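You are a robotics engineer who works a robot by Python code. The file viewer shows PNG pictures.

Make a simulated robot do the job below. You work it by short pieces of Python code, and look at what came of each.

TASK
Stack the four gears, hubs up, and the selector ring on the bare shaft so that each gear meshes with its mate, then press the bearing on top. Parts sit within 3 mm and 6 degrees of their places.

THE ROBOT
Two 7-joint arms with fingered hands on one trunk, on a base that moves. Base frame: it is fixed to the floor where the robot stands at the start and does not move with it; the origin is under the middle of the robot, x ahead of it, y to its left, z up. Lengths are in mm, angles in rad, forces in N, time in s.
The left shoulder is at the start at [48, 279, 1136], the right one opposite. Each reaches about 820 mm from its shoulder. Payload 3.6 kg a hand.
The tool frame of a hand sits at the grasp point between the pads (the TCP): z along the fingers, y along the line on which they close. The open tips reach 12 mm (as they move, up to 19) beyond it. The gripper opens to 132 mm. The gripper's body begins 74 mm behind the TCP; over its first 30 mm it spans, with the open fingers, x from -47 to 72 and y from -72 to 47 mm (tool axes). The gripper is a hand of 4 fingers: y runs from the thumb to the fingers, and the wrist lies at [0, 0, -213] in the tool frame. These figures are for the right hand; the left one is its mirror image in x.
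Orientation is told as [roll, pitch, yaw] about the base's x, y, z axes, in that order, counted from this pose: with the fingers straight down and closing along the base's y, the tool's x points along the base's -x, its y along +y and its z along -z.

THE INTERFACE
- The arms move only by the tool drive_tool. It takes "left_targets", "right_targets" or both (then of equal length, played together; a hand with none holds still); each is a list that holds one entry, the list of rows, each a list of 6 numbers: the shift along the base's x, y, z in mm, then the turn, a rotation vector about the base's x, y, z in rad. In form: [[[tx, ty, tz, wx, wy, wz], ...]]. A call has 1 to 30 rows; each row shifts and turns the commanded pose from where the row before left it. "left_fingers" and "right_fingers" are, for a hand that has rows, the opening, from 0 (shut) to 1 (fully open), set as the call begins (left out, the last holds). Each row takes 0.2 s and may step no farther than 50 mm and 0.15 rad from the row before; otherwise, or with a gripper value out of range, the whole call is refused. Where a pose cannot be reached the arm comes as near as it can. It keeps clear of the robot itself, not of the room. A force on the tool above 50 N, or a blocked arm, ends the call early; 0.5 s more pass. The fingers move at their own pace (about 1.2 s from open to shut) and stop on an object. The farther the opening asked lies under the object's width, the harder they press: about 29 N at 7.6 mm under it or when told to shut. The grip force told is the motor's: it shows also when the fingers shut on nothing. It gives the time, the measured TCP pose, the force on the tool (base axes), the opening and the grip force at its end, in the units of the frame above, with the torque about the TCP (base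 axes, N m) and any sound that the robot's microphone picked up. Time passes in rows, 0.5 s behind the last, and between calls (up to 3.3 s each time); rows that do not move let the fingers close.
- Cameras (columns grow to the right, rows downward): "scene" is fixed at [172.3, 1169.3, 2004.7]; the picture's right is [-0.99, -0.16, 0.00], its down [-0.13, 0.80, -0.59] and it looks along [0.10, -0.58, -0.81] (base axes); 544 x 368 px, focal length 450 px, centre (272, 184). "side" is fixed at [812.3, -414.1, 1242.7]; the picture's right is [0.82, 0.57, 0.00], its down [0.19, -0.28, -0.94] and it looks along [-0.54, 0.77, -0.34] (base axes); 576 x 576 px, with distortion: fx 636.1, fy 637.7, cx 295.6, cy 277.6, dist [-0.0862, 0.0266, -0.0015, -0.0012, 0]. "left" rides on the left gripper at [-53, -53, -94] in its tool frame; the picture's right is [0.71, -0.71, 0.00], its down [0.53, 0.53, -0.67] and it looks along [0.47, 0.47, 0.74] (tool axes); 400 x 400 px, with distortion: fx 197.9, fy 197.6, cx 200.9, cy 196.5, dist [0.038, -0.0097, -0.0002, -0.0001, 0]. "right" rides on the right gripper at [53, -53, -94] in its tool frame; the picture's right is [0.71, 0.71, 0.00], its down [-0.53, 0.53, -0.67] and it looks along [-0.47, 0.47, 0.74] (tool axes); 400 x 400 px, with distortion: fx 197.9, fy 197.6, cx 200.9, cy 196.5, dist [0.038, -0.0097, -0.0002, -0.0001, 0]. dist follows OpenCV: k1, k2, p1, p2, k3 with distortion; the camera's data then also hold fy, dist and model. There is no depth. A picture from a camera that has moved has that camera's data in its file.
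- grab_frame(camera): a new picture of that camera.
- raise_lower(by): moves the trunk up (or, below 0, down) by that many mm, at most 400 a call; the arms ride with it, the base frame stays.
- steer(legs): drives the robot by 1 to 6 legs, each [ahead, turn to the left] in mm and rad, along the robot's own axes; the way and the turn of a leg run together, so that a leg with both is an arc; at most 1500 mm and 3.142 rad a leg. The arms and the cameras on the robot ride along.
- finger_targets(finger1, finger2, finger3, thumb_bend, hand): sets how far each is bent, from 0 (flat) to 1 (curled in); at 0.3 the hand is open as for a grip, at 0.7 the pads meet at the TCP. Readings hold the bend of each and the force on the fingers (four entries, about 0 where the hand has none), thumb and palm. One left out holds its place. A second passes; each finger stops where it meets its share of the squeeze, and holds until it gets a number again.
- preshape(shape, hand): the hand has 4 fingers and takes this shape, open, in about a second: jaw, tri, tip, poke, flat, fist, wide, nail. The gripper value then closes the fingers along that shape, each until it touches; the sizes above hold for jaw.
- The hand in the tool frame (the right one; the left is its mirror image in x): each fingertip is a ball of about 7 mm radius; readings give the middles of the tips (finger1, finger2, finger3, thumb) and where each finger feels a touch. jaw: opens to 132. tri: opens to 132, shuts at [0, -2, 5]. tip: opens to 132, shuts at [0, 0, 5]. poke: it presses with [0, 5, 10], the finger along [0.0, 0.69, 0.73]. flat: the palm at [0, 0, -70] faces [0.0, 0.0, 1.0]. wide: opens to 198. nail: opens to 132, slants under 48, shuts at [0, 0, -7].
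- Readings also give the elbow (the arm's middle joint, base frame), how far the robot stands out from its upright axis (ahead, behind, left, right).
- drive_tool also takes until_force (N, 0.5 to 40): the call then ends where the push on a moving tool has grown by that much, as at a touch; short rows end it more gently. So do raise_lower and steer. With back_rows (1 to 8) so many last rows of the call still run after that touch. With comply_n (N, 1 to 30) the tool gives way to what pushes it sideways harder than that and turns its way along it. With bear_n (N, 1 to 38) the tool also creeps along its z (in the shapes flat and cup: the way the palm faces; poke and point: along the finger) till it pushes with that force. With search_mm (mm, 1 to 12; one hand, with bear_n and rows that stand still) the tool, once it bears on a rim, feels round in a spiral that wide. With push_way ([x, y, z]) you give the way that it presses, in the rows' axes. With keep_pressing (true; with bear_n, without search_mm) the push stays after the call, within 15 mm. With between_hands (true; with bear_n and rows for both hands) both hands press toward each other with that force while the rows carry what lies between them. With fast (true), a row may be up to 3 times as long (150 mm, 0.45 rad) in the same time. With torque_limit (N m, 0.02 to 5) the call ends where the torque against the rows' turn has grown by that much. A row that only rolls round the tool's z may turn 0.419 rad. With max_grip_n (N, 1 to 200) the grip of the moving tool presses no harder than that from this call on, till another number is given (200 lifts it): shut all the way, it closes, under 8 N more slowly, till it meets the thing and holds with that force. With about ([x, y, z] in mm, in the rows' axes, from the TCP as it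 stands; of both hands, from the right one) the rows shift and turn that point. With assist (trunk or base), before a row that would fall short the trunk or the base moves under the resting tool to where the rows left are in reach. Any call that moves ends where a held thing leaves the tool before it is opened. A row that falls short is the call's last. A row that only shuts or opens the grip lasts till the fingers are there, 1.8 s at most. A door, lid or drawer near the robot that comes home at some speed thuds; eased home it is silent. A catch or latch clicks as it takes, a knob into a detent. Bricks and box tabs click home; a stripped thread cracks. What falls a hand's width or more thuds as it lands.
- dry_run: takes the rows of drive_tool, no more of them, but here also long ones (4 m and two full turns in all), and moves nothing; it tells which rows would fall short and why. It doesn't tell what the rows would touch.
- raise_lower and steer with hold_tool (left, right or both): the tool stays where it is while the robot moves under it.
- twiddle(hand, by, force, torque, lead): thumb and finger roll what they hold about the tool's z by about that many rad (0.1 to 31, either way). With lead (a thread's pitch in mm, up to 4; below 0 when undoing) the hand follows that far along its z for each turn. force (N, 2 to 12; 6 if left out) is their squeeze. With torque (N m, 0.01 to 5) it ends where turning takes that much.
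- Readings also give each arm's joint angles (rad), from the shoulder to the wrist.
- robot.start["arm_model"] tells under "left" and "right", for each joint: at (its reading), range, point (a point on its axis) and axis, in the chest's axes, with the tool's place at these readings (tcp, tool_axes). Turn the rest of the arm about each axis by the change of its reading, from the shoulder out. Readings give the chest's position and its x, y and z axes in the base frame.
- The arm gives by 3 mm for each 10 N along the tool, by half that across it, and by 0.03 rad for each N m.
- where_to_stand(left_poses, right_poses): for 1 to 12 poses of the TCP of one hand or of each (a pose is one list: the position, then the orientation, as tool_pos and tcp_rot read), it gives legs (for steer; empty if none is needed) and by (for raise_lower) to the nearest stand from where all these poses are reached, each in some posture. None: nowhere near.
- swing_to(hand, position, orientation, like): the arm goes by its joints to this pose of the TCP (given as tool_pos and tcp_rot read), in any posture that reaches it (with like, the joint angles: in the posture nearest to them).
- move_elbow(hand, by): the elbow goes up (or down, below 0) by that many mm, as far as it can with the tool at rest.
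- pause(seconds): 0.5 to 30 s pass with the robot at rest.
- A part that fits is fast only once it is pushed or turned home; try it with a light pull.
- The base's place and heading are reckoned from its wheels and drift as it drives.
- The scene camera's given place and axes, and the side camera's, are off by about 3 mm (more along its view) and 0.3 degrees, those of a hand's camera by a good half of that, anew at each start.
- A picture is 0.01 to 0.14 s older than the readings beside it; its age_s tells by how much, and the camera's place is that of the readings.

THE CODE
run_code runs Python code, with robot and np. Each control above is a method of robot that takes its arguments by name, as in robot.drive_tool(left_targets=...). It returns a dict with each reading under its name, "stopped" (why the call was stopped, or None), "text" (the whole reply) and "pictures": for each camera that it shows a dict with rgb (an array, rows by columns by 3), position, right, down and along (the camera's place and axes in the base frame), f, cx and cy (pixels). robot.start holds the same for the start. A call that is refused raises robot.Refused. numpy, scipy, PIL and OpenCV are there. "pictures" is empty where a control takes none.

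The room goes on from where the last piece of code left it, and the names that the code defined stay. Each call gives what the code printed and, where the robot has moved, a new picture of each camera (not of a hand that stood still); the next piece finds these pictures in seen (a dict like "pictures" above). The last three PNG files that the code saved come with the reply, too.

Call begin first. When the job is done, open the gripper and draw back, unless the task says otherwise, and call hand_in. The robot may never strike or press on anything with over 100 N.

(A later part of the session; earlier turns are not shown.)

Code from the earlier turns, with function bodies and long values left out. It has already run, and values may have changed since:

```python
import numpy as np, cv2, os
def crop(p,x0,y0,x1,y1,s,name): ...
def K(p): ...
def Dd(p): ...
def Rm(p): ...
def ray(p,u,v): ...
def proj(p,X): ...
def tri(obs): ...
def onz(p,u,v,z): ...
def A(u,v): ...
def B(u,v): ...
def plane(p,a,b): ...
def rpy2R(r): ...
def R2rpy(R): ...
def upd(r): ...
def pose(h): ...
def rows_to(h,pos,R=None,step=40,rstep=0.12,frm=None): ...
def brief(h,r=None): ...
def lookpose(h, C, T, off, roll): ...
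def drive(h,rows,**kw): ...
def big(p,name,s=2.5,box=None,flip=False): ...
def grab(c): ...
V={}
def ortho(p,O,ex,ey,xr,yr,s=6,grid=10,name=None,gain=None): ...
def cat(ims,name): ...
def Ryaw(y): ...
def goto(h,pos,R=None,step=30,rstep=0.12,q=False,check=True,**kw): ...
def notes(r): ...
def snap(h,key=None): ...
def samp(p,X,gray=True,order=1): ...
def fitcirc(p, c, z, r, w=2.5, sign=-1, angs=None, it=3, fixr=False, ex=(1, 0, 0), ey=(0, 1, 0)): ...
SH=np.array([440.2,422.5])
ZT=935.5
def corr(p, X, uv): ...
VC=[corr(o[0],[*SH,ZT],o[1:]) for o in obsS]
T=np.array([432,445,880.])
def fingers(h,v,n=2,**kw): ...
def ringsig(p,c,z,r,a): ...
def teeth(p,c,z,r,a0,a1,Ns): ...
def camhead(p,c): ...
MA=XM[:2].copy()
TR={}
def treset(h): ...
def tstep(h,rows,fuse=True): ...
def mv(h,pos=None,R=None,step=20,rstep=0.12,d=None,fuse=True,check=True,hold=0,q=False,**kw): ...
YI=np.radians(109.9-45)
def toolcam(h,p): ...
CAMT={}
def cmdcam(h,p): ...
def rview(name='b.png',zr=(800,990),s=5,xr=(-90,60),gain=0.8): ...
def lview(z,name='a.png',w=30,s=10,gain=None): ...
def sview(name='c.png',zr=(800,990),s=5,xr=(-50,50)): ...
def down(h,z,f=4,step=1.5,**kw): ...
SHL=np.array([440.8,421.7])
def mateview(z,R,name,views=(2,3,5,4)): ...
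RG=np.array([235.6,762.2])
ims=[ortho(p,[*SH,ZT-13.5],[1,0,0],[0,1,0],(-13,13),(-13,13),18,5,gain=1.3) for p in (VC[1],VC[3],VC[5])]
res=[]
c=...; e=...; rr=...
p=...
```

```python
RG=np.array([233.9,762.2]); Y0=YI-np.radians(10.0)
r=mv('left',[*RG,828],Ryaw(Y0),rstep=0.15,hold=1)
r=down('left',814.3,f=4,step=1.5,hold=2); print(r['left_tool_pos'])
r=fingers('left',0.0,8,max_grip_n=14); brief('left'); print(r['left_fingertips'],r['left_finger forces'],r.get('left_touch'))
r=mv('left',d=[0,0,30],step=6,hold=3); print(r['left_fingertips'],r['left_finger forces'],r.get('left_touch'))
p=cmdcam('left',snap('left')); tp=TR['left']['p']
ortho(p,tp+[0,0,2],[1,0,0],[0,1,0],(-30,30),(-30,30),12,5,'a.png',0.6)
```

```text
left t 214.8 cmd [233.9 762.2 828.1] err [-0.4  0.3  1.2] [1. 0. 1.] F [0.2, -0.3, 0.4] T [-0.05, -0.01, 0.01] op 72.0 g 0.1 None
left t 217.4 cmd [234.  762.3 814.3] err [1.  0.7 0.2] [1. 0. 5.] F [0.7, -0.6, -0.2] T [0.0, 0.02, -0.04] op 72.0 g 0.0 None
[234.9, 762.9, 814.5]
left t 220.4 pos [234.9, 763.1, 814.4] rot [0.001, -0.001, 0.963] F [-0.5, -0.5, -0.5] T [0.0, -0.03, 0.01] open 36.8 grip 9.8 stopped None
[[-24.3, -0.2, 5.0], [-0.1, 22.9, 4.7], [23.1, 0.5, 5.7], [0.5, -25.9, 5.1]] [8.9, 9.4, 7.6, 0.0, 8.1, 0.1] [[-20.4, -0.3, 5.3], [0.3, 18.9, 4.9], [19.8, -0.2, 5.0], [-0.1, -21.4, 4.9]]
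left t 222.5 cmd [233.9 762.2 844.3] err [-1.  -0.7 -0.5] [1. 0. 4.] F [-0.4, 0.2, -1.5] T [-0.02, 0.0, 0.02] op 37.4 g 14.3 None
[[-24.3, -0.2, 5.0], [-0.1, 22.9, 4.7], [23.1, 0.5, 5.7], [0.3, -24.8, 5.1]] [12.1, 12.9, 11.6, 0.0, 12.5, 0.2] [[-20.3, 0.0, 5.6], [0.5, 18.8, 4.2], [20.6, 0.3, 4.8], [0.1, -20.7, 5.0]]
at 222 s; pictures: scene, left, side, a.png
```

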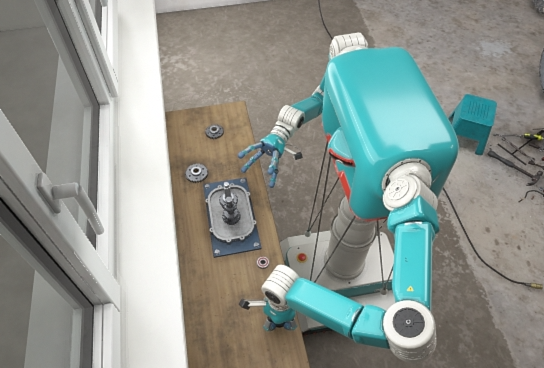

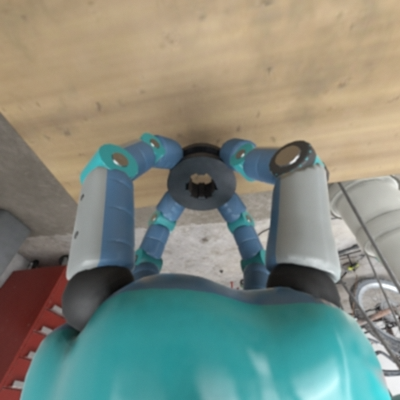

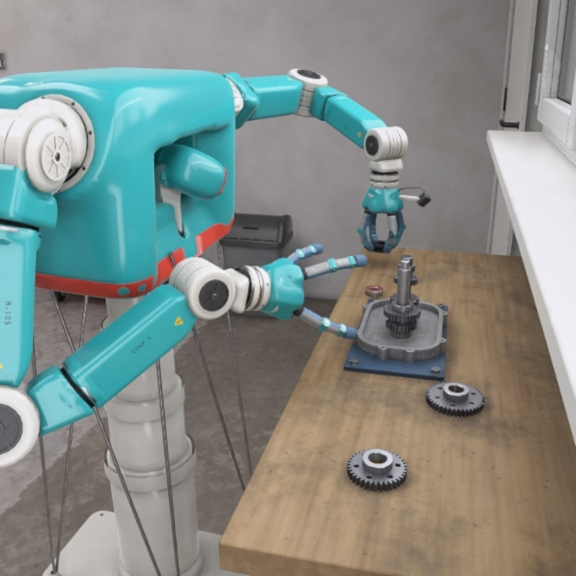

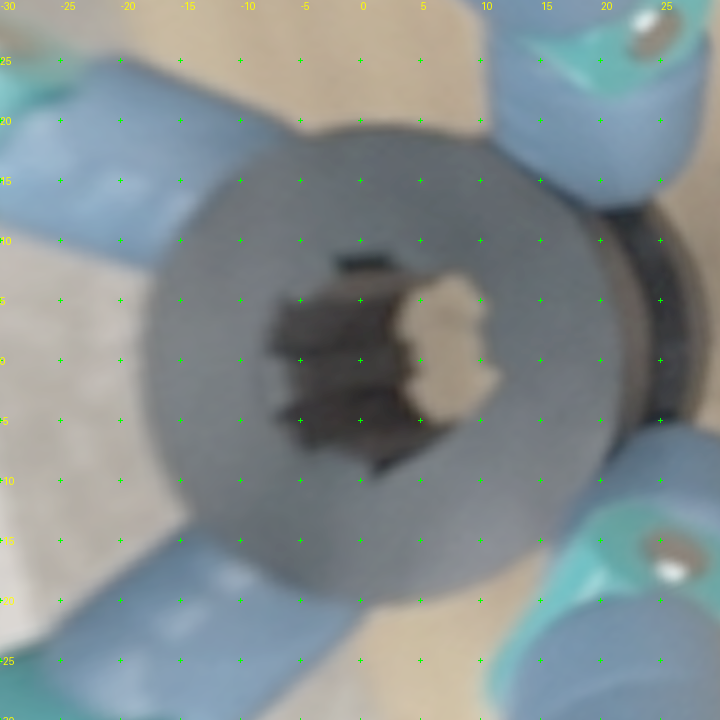

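```python
c,rr,e=fitcirc(p,tp[:2]+[1,-.4],tp[2]+1,20.3,sign=0,w=2); print(c-tp[:2],rr,e)
OFF=np.array([1.0,-0.2])
SHL=np.array([440.4,421.4])
r=mv('left',[*RG,990],None,step=20)
r=mv('left',[*(SHL-OFF),990],Ryaw(YI),step=20)
r=mv('left',[*(SHL-OFF),956],Ryaw(YI),step=8,hold=3)
cat([rview(None,zr=(900,980),xr=(-40,40),s=9),sview(None,zr=(900,980),xr=(-40,40),s=9)],'b.png')
p,I=lview(TR['left']['p'][2]+1,gain=0.7)
```

```text
[ 0.76555725 -0.49434695] 20.455177155964186 0.08358985455606316
left t 224.6 cmd [234.  762.1 990.1] err [ 0.5 -1.1  1. ] [1. 0. 4.] F [0.0, -0.1, -0.6] T [-0.01, 0.0, 0.0] op 37.3 g 13.7 None
left t 229.1 cmd [439.4 421.8 989.9] err [-0.3  1.7 -1. ] [ 4.  4. -1.] F [-0.3, -0.2, -0.5] T [0.01, -0.01, 0.02] op 37.2 g 14.2 None
left t 231.2 cmd [439.5 421.6 955.8] err [ 0.6  0.4 -1.7] [ 4.  3. -1.] F [-0.1, -0.9, -1.5] T [-0.04, 0.02, 0.0] op 37.1 g 13.9 None
at 231 s; pictures: scene, left, side, b.png, a.png
```

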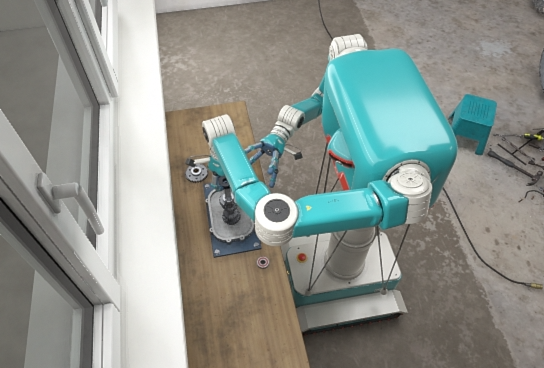

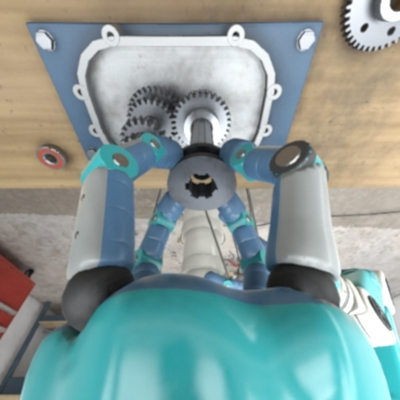

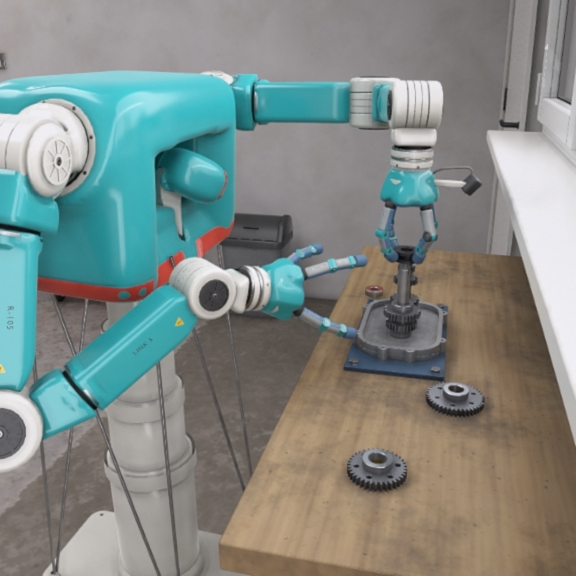

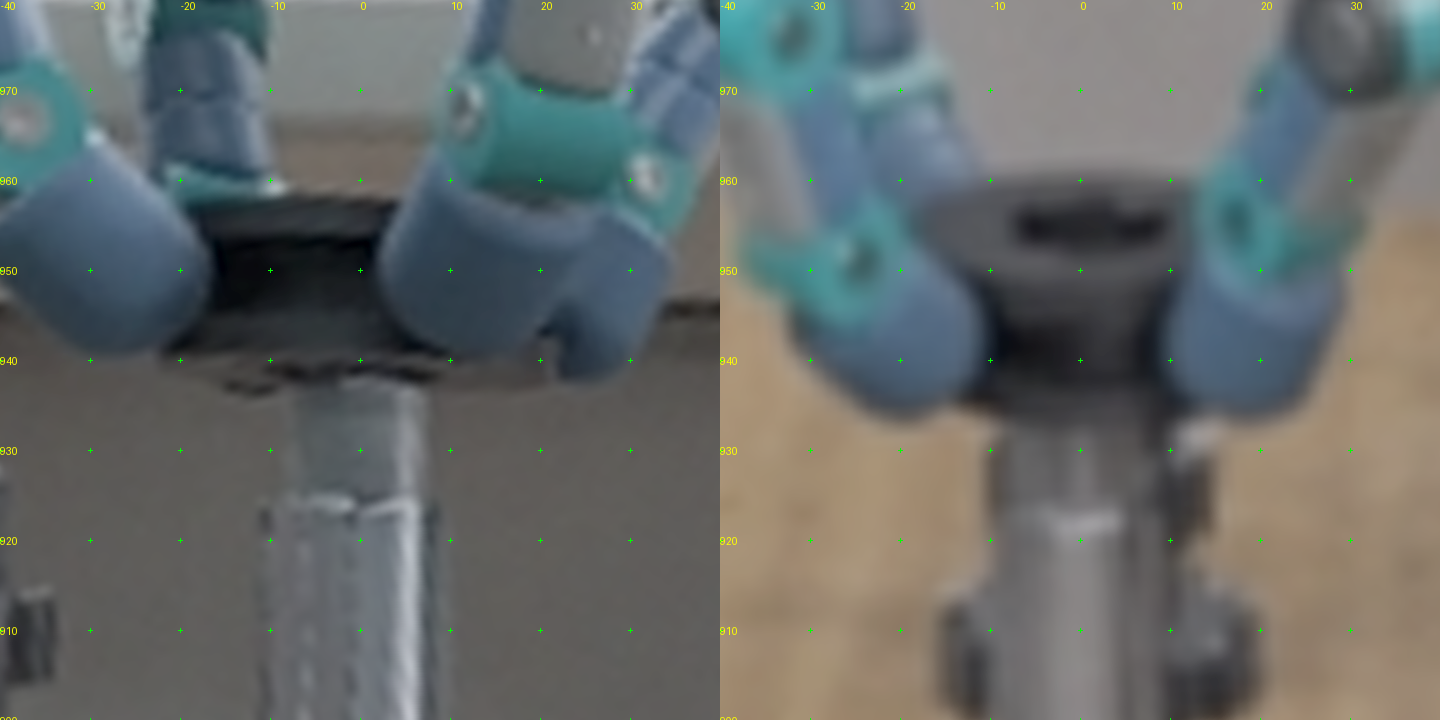

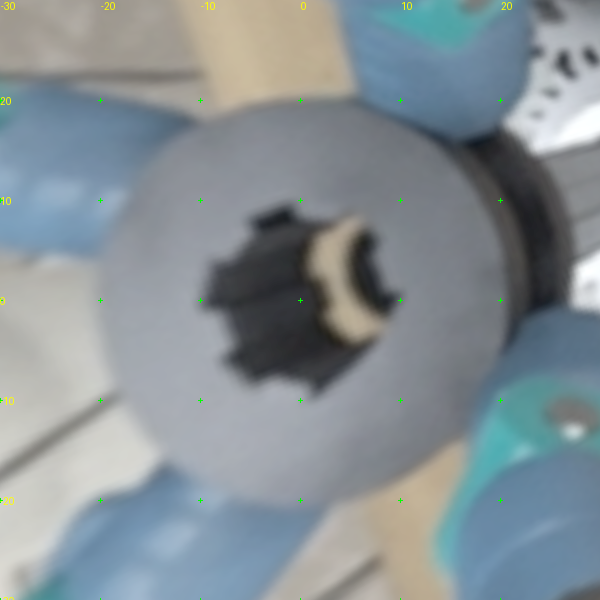

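```python
r=mv('left',d=[-0.5,-0.2,0],hold=1,fuse=False)
r=down('left',930,f=4,step=1.0,fuse=False,hold=2); print(r['left_tool_pos'])
cat([rview(None,zr=(900,980),xr=(-40,40),s=9),sview(None,zr=(900,980),xr=(-40,40),s=9)],'b.png')
p,I=lview(TR['left']['p'][2]+1,gain=0.7)
```

```text
left t 232.1 cmd [439.  421.4 955.8] err [ 1.   0.6 -1.4] [ 3.  2. -1.] F [-0.2, -0.3, -1.7] T [-0.01, -0.02, 0.01] op 37.1 g 14.2 None
left t 238.2 cmd [439.  421.4 930. ] err [ 0.7  0.4 -0.7] [ 3.  2. -1.] F [-0.4, -0.5, -0.9] T [0.02, -0.01, 0.02] op 37.2 g 13.6 None
[439.7, 421.8, 929.3]
at 238 s; pictures: scene, left, side, b.png, a.png
```

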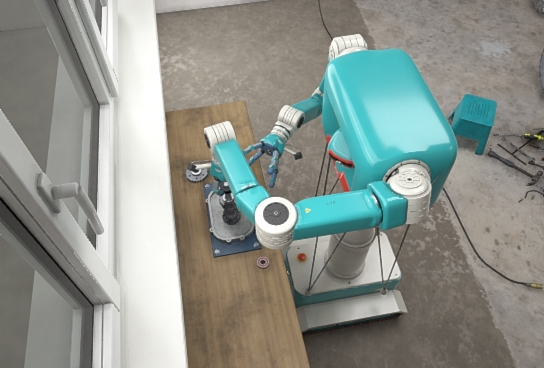

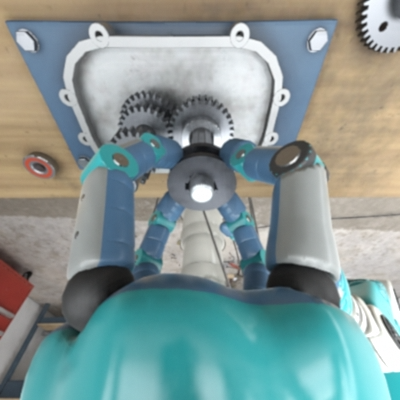

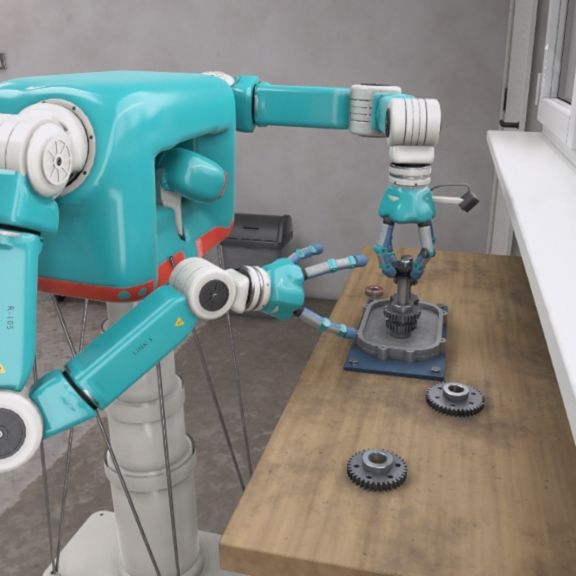

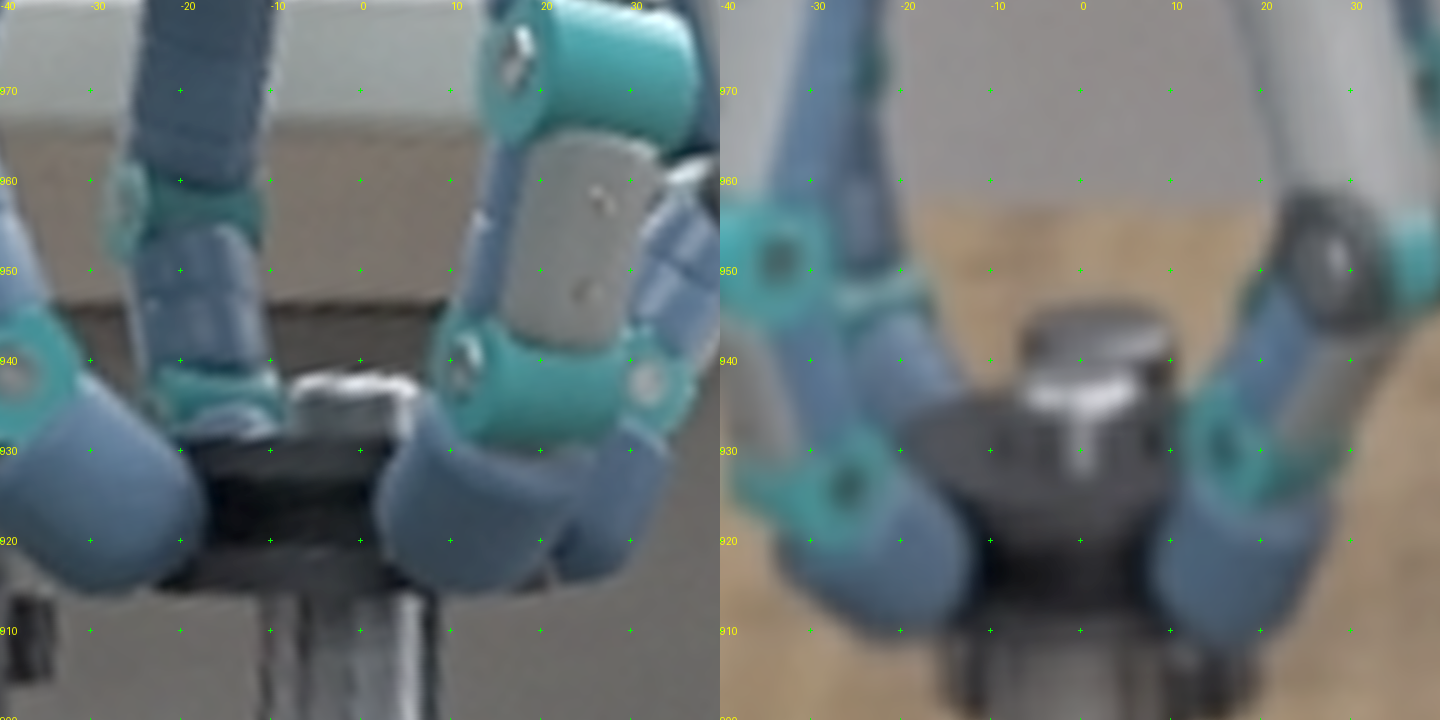

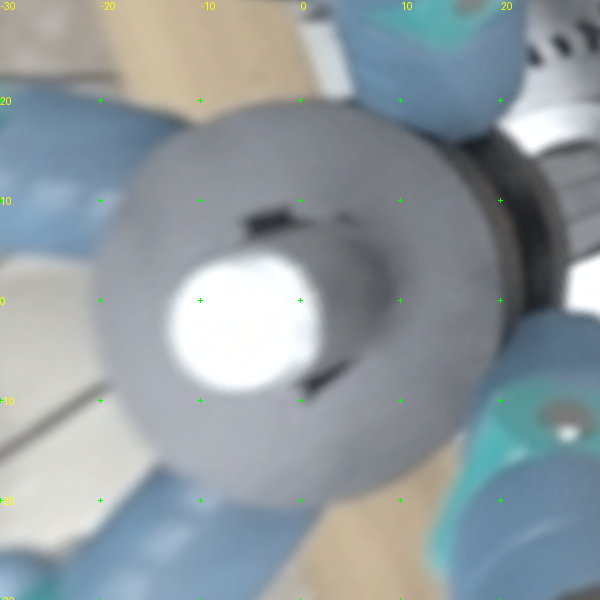

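```python
r=down('left',890,f=4.5,step=2,fuse=False,hold=2)
if not r['stopped']:
    r=down('left',876,f=4,step=0.8,fuse=False,hold=2)
print(r['left_tool_pos'],r['left_finger forces'])
cat([rview(None),sview(None)],'b.png')
```

```text
left t 243.1 cmd [439.  421.4 890. ] err [ 1.3  0.6 -0.4] [ 3.  4. -2.] F [-1.2, -1.1, -0.6] T [-0.02, -0.03, -0.01] op 37.6 g 14.0 None
left t 245.9 cmd [439.3 423.2 883. ] err [0. 0. 0.] [0. 0. 0.] F [-1.1, 0.2, 0.6] T [0.02, 0.04, 0.0] op 38.2 g 14.1 stopped in row 12 (left hand): the force on the tool changed by as much as was asked; the commanded pose now lies on the row's line, as far along as the tool got
  >> stopped in row 12 (left hand): the force on the tool changed by as much as was asked; the commanded pose now lies on the row's line, as far along as the tool got
[439.3, 423.2, 883.0] [11.2, 14.4, 12.4, 0.0, 12.8, 0.0]
at 246 s; pictures: scene, left, side, b.png
```

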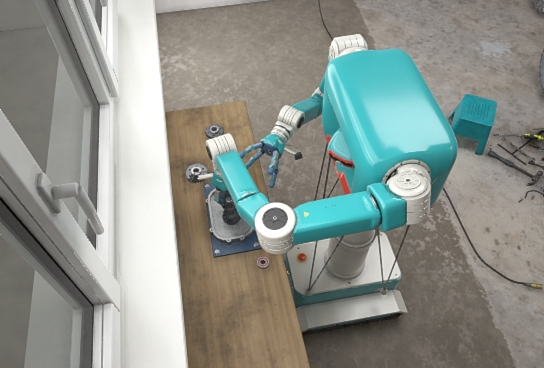

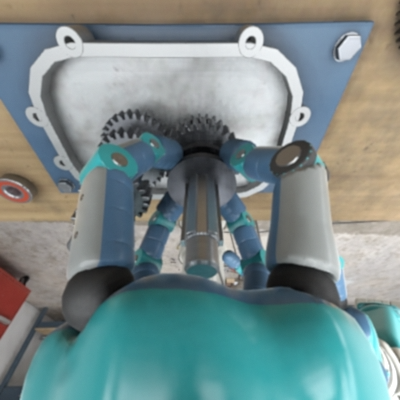

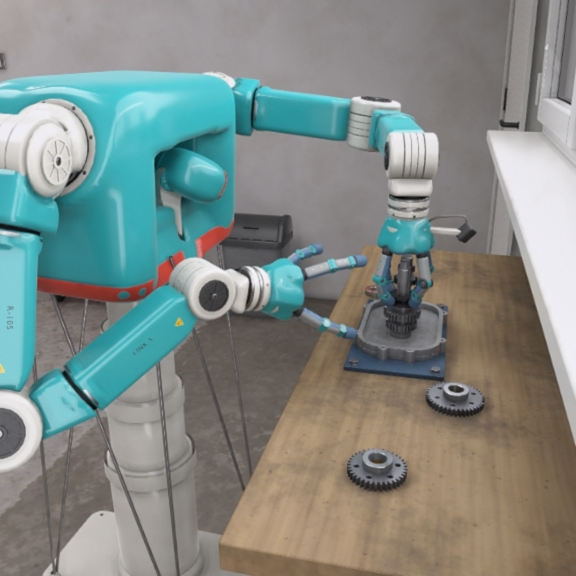

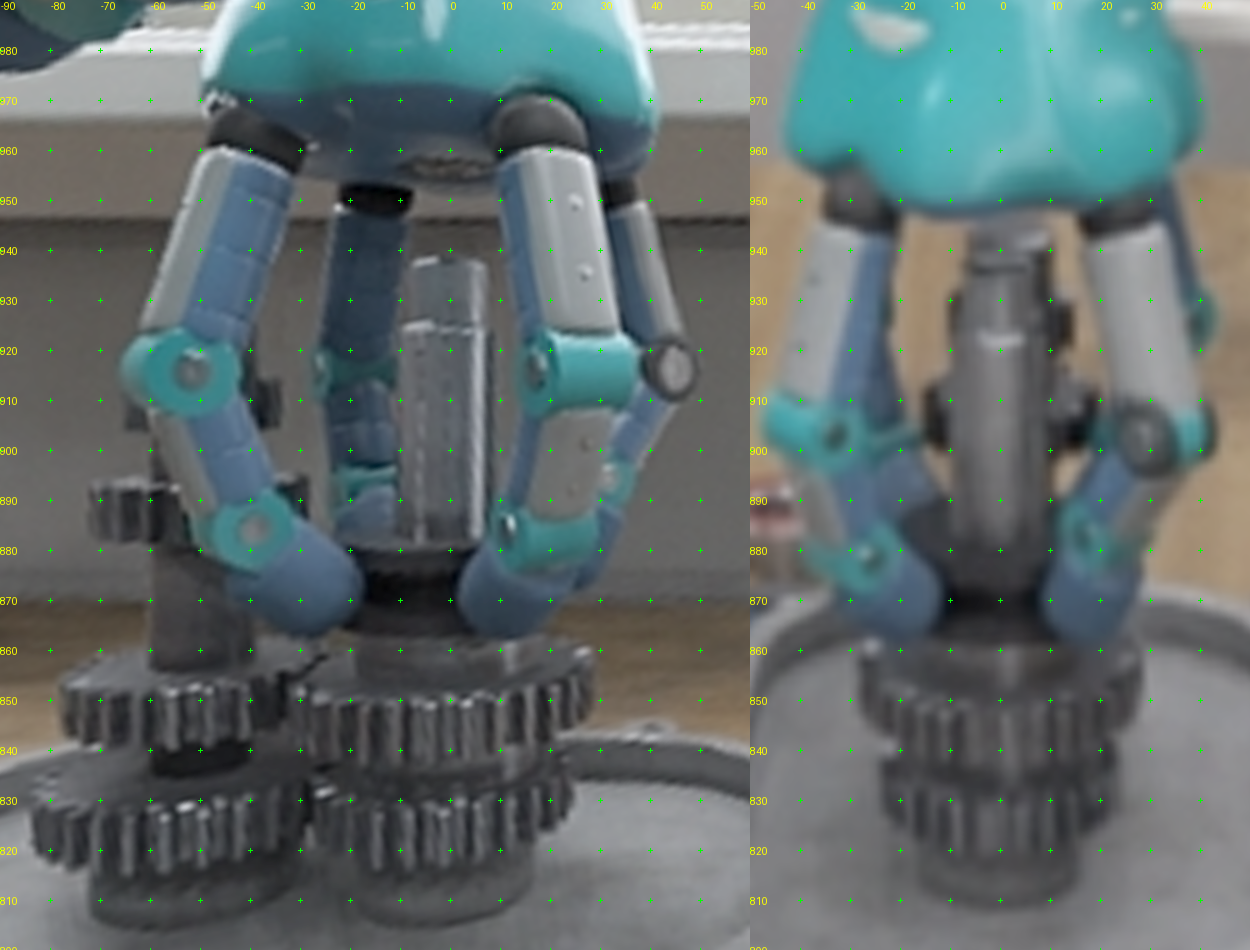

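```python
r=fingers('left',0.39,4); brief('left')
r=mv('left',[439.8,421.8,990],None,step=8,hold=2)
r=fingers('left',1.0,5)
cat([rview(None),sview(None)],'b.png')
r=mv('left',[360,560,1020],Ryaw(0),step=25)
for hd,roll in ((-5,-1.4),(-15,-1.4),(-15,-0.9),(-25,-0.9),(-25,-1.4)):
    C=T-240*np.array([np.cos(np.radians(hd)),np.sin(np.radians(hd)),0])+[0,0,45]
    p,R=lookpose('left',C,T+[0,0,10],0.35,roll)
    rows=rows_to('left',p+[0,0,50],R,40,0.15)+[[0,0,-25,0,0,0]]*2
    print(hd,roll,p.round(),robot.dry_run(left_targets=[rows])['text'])
```

```text
left t 247.6 pos [440.3, 423.2, 883.2] rot [0.005, -0.001, 1.132] F [-0.9, 0.7, 0.0] T [-0.01, -0.02, -0.01] open 52.4 grip 0.0 stopped None
left t 250.9 cmd [440.  421.8 990. ] err [ 2.  -0.3 -0.2] [ 3.  4. -1.] F [-0.8, -0.1, -0.5] T [0.02, -0.03, -0.03] op 52.4 g 0.0 None
left t 255.8 cmd [ 359.9  560.2 1019.8] err [-0.9  1.4 -1.4] [-5. -0.  3.] F [0.3, -0.5, -0.3] T [0.02, 0.0, -0.01] op 130.5 g 0.0 None
-5 -1.4 [309. 489. 913.] left hand would fall short: row 7, 8, 9, 10, 11, 12, 13 (row 7: joint 4, 6 at its end (1 is at the shoulder); short by 7.0 mm and 0.122 rad; another posture of the arm reaches the last pose; with assist the robot looks for a place from which the rows are in reach)
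left fingertips at the last pose, as now bent (base frame): [[297.0, 431.0, 956.0], [344.0, 520.0, 967.0], [332.0, 540.0, 867.0], [284.0, 449.0, 856.0]]
-15 -1.4 [318. 510. 913.] left hand would fall short: row 8, 9, 10, 11, 12, 13, 14 (row 8: joint 4, 6 at its end (1 is at the shoulder); short by 5.0 mm and 0.14 rad; another posture of the arm reaches the last pose; with assist the robot looks for a place from which the rows are in reach)
left fingertips at the last pose, as now bent (base frame): [[297.0, 455.0, 958.0], [360.0, 535.0, 968.0], [351.0, 556.0, 869.0], [288.0, 476.0, 857.0]]
-15 -0.9 [319. 503. 929.] left hand would fall short: row 9, 10, 11, 12, 13, 14, 15 (row 9: joint 4, 6 at its end (1 is at the shoulder); short by 7.0 mm and 0.14 rad; another posture of the arm reaches the last pose; with assist the robot looks for a place from which the rows are in reach)
left fingertips at the last pose, as now bent (base frame): [[289.0, 437.0, 939.0], [353.0, 497.0, 992.0], [359.0, 562.0, 914.0], [295.0, 502.0, 860.0]]
-25 -0.9 [331. 522. 929.] left hand would fall short: row 10, 11, 12 (row 10: joint 4, 6 at its end (1 is at the shoulder); short by 3.0 mm and 0.052 rad; another posture of the arm reaches the last pose; with assist the robot looks for a place from which the rows are in reach)
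left fingertips at the last pose, as now bent (base frame): [[290.0, 462.0, 940.0], [363.0, 509.0, 993.0], [381.0, 572.0, 914.0], [307.0, 524.0, 860.0]]
-25 -1.4 [331. 529. 913.] left hand would fall short: row 15, 16 (row 15: joint 7 at its end (1 is at the shoulder); short by 22.0 mm and 0.0 rad; another posture of the arm reaches the last pose; with assist the robot looks for a place from which the rows are in reach)
left fingertips at the last pose, as now bent (base frame): [[301.0, 480.0, 958.0], [376.0, 547.0, 968.0], [372.0, 570.0, 868.0], [295.0, 501.0, 857.0]]
at 256 s; pictures: scene, left, side, b.png
```

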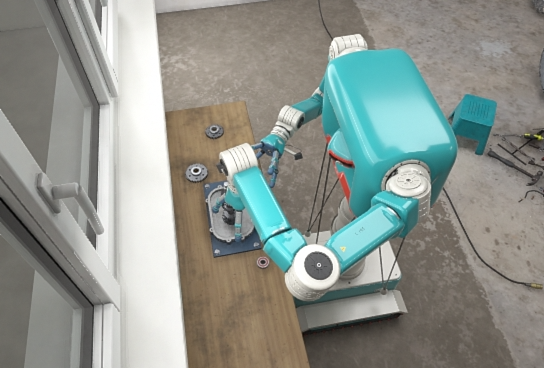

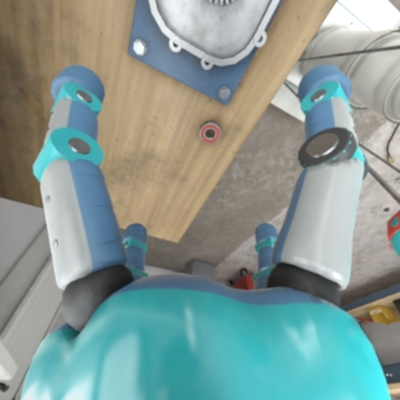

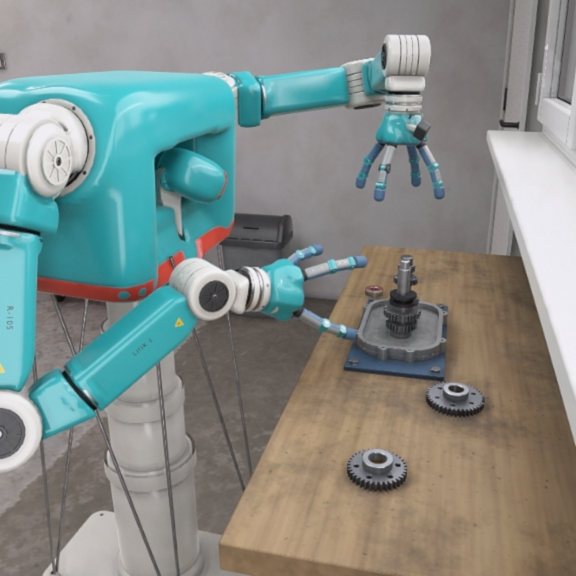

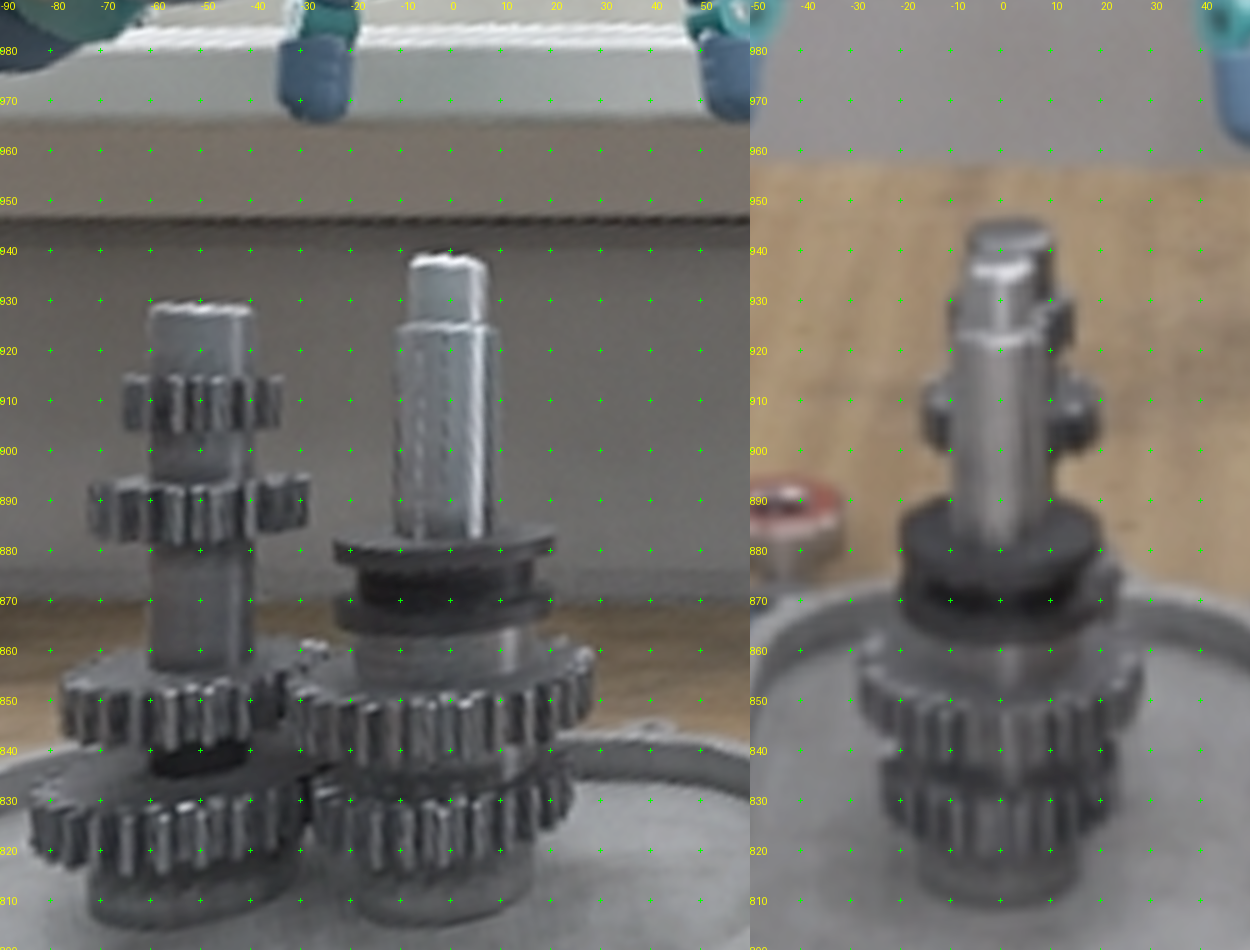

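```python
r=mv('left',[290,680,1020],Ryaw(0),step=25)
treset('right')
r=mv('right',d=[10,-10,50],step=20)
r=mv('right',[440,320,1020],Ryaw(0.8),step=20,rstep=0.12); print(r['right_joint angles'],r['right_elbow'])
```

```text
left t 257.5 cmd [ 290.1  680.  1020.1] err [0.7 0.4 0.5] [-5. -2.  3.] F [0.1, -0.4, -0.4] T [0.03, 0.02, -0.02] op 130.5 g 0.0 None
right t 258.7 cmd [375.8 322.2 952.8] err [ 0.5  0.9 -0.3] [ 1.  0. -2.] F [-0.7, 0.2, 0.2] T [0.03, 0.0, -0.02] op 131.9 g 0.0 None
right t 262.9 cmd [ 440.   319.5 1020.2] err [ 0.  -1.5  0.6] [ 1.  2. -0.] F [0.5, -0.2, 0.2] T [0.03, -0.01, 0.01] op 131.9 g 0.0 None
[1.599, 0.684, -1.08, 1.745, 1.709, -1.756, -0.632] [458.9, 38.2, 1177.1]
at 263 s; pictures: scene, right, left, side
```

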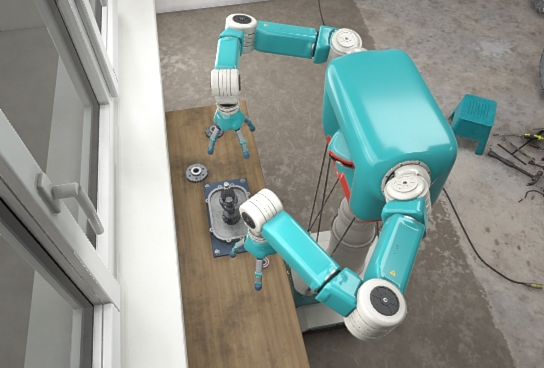

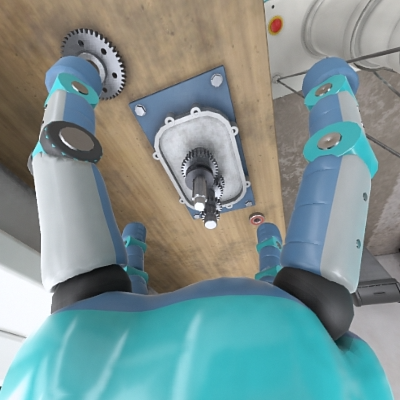

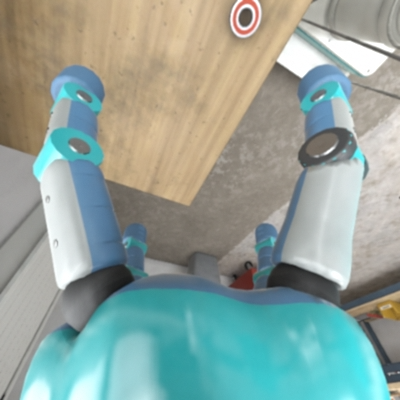

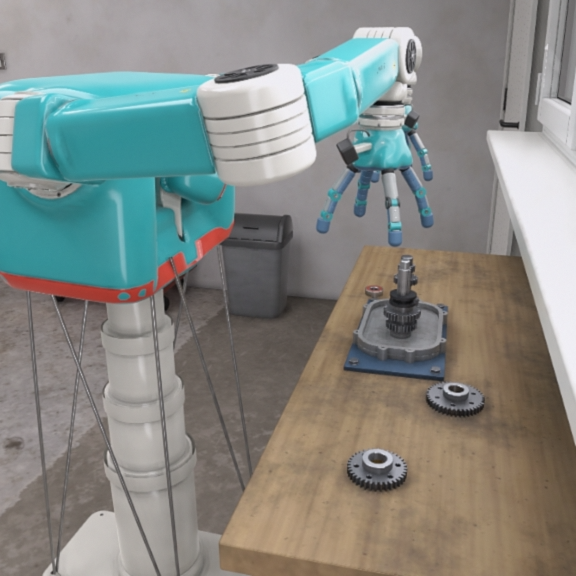

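```python
CAMT['right']=(CAMT['right'][0]+[0,0,-1.7],CAMT['right'][1])
YR=np.radians(-25.1)
r=mv('right',[*SH,1000],Ryaw(0.8),step=20)
ob=[]
for i,yw in enumerate((np.radians(154.9),1.13,YR)):
    r=mv('right',[*SH,960],Ryaw(yw),step=10,rstep=0.15,hold=3)
    p=cmdcam('right',snap('right')); c,rr,e=fitcirc(p,SH,937.2,6.6); print(c.round(2),round(rr,2)); ob.append((p,*proj(p,[*c,937.2])[0]))
    cm,rr,e=fitcirc(p,MA,927.5,8.5); 
    for z,r_,N in((892.7,18.6,20),(913.7,13,14)):
        N,A_,ph=teeth(p,cm,z,r_,-125,-15,np.array([N])); pit=360/N
        print('  ',cm.round(1),z,N,round(A_,1),'tooth nearest line',round((ph+70.1+pit/2)%pit-pit/2,1))
print(tri(ob))
G3=np.array([567.,107.])
r=mv('right',[*SH,1000],None,step=20)
r=mv('right',[*G3,1000],None,step=25)
r=mv('right',[*G3,865],None,step=15,hold=2)
p=cmdcam('right',snap('right','g3_0'))
ortho(p,[*G3,820],[1,0,0],[0,1,0],(-50,50),(-50,50),7,10,'c.png')
```

```text
right t 264.5 cmd [ 440.4  422.8 1000. ] err [0.6 1.  0.2] [ 1.  2. -2.] F [0.2, -0.3, 0.1] T [-0.01, -0.01, 0.02] op 131.9 g 0.1 None
right t 267.8 cmd [440.1 422.4 960.4] err [-0.6 -0.4  1.9] [1. 0. 3.] F [0.4, -0.4, 0.6] T [-0.01, -0.05, 0.02] op 131.9 g 0.1 None
[440.98 420.96] 6.87
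   [424.2 468.1] 892.7 20 14.2 tooth nearest line -1.9
   [424.2 468.1] 913.7 14 12.8 tooth nearest line -2.1
right t 270.7 cmd [440.1 422.7 959.8] err [-0.7  1.4 -1.4] [ 1. -0. -1.] F [-0.3, -0.3, -0.6] T [0.0, -0.01, 0.02] op 131.9 g 0.0 None
[439.93 421.9 ] 6.81
   [422.7 469.1] 892.7 20 8.6 tooth nearest line 0.2
   [422.7 469.1] 913.7 14 4.9 tooth nearest line -1.2
right t 273.6 cmd [440.3 422.5 960.1] err [ 1.  -0.   0.7] [-3. -2. -3.] F [0.0, -0.2, -1.0] T [0.01, 0.01, 0.03] op 131.9 g 0.0 None
[441.28 420.99] 6.75
   [423.9 468.8] 892.7 20 22.9 tooth nearest line -0.4
   [423.9 468.8] 913.7 14 20.2 tooth nearest line -0.9
(array([440.73677097, 421.06889994, 937.91911244]), [array([-0.3,  0.8]), array([-0.7, -0.8]), array([ 0.4, -0. ])])
right t 274.4 cmd [ 440.1  422.5 1000.2] err [-0.6  0.   1.3] [-3. -2. -1.] F [0.9, -0.2, 0.0] T [-0.03, 0.03, 0.03] op 131.9 g 0.1 None
right t 277.7 cmd [567.  107.4 999.6] err [ 0.2  3.5 -2.8] [-1. -0. -0.] F [0.0, -0.5, 0.2] T [0.03, 0.0, 0.0] op 131.9 g 0.1 None
right t 279.9 cmd [567.2 107.1 864.8] err [ 1.8  0.8 -2. ] [-2. -1. -0.] F [-1.0, -0.3, 1.0] T [-0.03, 0.04, -0.01] op 131.9 g 0.1 None
at 280 s; pictures: scene, right, side, c.png
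```

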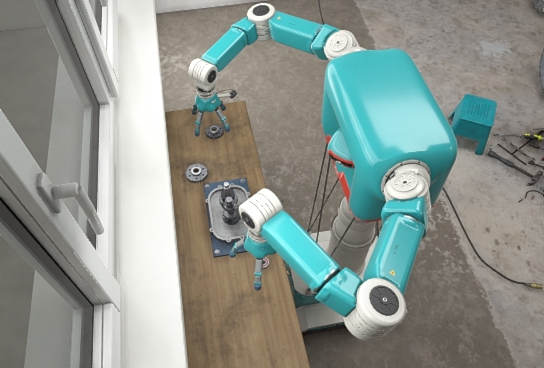

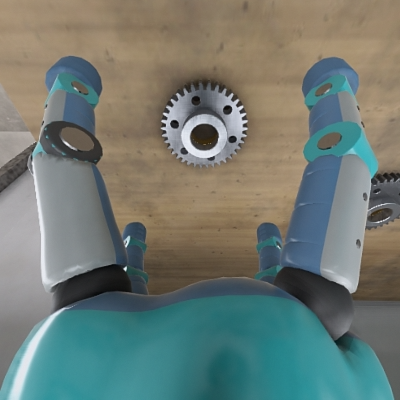

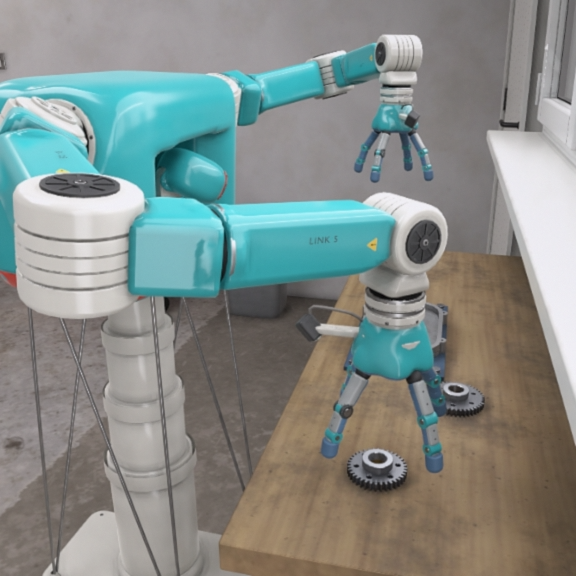

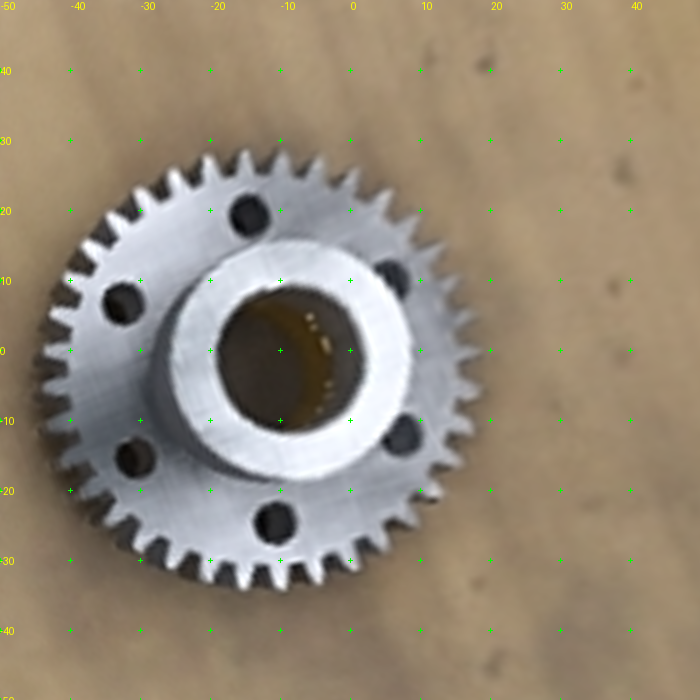

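```python
SHR=np.array([440.6,421.4])
G3=np.array([558.6,105.8])
r=fingers('right',0.6,3)
def measure(h,G,yaws,Ns,rt,z=850):
    ob=[]
    for yw in yaws:
        r=mv(h,[*G,z],Ryaw(yw),step=10,rstep=0.15,hold=3)
        p=cmdcam(h,snap(h)); c,rr,e=fitcirc(p,G,820.3,10.2,sign=1); hh=camhead(p,c)
        print(c.round(2),round(rr,2),round(e,2),[np.round(teeth(p,c,810,r_,hh-120,hh+120,Ns),1) for r_ in (rt-1,rt)]); ob.append((p,*proj(p,[*c,820.3])[0]))
    X,e=tri(ob); print(X,e); return X
X=measure('right',G3,(1.2,YR),np.arange(32,41),31.2)
```

```text
right t 285.4 cmd [558.6 105.9 850.1] err [-0.1  1.   0.6] [3. 4. 0.] F [0.3, -0.2, -0.1] T [0.02, 0.0, 0.0] op 79.5 g 0.0 None
[559.87 105.57] 10.65 0.1 [array([36. , 18.7, -4.9]), array([36. , 20.8, -4.9])]
right t 288.3 cmd [558.6 106.  850.1] err [-0.1  1.3  0.7] [-3. -2.  2.] F [-0.4, 0.0, 0.1] T [-0.03, -0.01, 0.01] op 79.5 g 0.1 None
[559.63 105.63] 10.56 0.1 [array([36. , 20.6,  4.6]), array([36. , 21.4,  4.5])]
[559.80072446 105.70364712 820.02404222] [array([ 0., -0.]), array([0., 0.])]
at 288 s; pictures: scene, right, side
```

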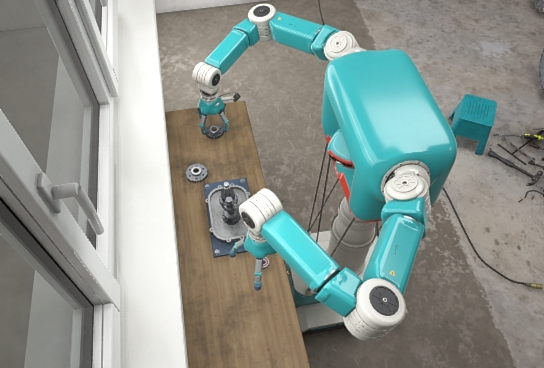

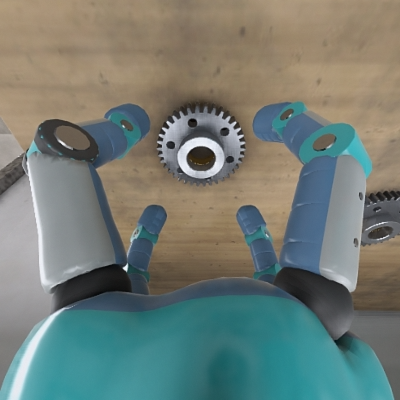

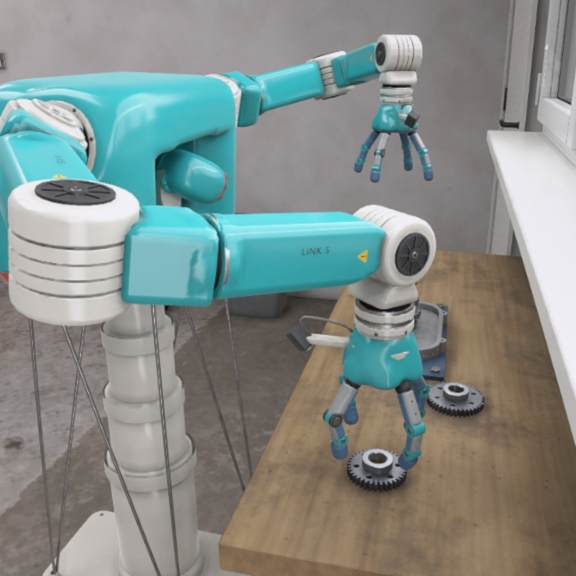

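```python
def pick(h,G,Y0,z=823.3,g=16,op=0.42,rb=10.4,dzb=-3.2):
    r=mv(h,[*G[:2],838],Ryaw(Y0),step=10,hold=1)
    r=fingers(h,op,2)
    r=down(h,z,f=4,step=1.5,hold=2); print(r[h+'_tool_pos'])
    if r['stopped']: r=mv(h,d=[0,0,1.0],hold=1)
    r=fingers(h,0.0,8,max_grip_n=g); brief(h); print(r[h+'_fingertips'],r[h+'_finger forces'],r.get(h+'_touch'))
    r=mv(h,d=[0,0,30],step=6,hold=3); print(r[h+'_fingertips'],r[h+'_finger forces'],r.get(h+'_touch'))
    p=cmdcam(h,snap(h)); tp=TR[h]['p']
    c,rr,e=fitcirc(p,tp[:2],tp[2]+dzb,rb,sign=1); print('bore off',c-tp[:2],rr,e)
    ortho(p,tp+[0,0,dzb],[1,0,0],[0,1,0],(-45,45),(-45,45),8,10,'a.png')
    return TR[h]['R'].T@np.r_[c-tp[:2],0]
G3=X[:2]
OFFT=pick('right',G3,YR-np.radians(0.5),g=18)
```

```text
right t 289.1 cmd [559.9 105.8 838. ] err [ 0.6  0.9 -0.1] [-1.  2.  3.] F [-0.2, -0.1, 0.2] T [0.01, 0.01, -0.02] op 79.5 g 0.0 None
right t 293.1 cmd [559.7 105.9 823.2] err [-1.4  0.5 -0.6] [-1.  2.  2.] F [-0.1, 0.0, 0.1] T [0.02, -0.01, -0.04] op 54.9 g 0.2 None
[558.5, 106.3, 822.7]
right t 295.7 pos [558.4, 106.3, 822.4] rot [-0.003, -0.001, -0.444] F [0.0, 0.0, -0.8] T [-0.02, 0.0, -0.03] open 28.1 grip 12.7 stopped None
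[[18.3, -0.4, 3.5], [0.5, 25.5, 3.7], [-20.5, 0.9, 5.1], [-0.4, -14.4, 3.3]] [9.2, 9.9, 11.4, 0.0, 10.3, 0.0] [[14.4, 1.2, 5.0], [-1.4, 22.9, 4.2], [-17.0, 1.0, 4.9], [-1.3, -11.1, 3.9]]
right t 297.8 cmd [559.6 105.9 853.3] err [-0.6  0.5  0.5] [-2.  2.  2.] F [-0.1, 0.3, -2.7] T [0.01, 0.03, 0.01] op 27.2 g 18.5 None
[[18.3, -0.4, 3.5], [0.5, 25.5, 3.7], [-20.5, 0.9, 5.1], [0.1, -13.4, 3.7]] [12.9, 14.8, 16.3, 0.0, 14.9, 0.0] [[14.3, 0.3, 3.9], [-0.6, 22.6, 3.9], [-16.7, 0.7, 4.9], [-0.8, -10.7, 4.1]]
bore off [ 0.41901487 -0.80188711] 11.173530059067193 0.4756089967049739
at 298 s; pictures: scene, right, side, a.png
```

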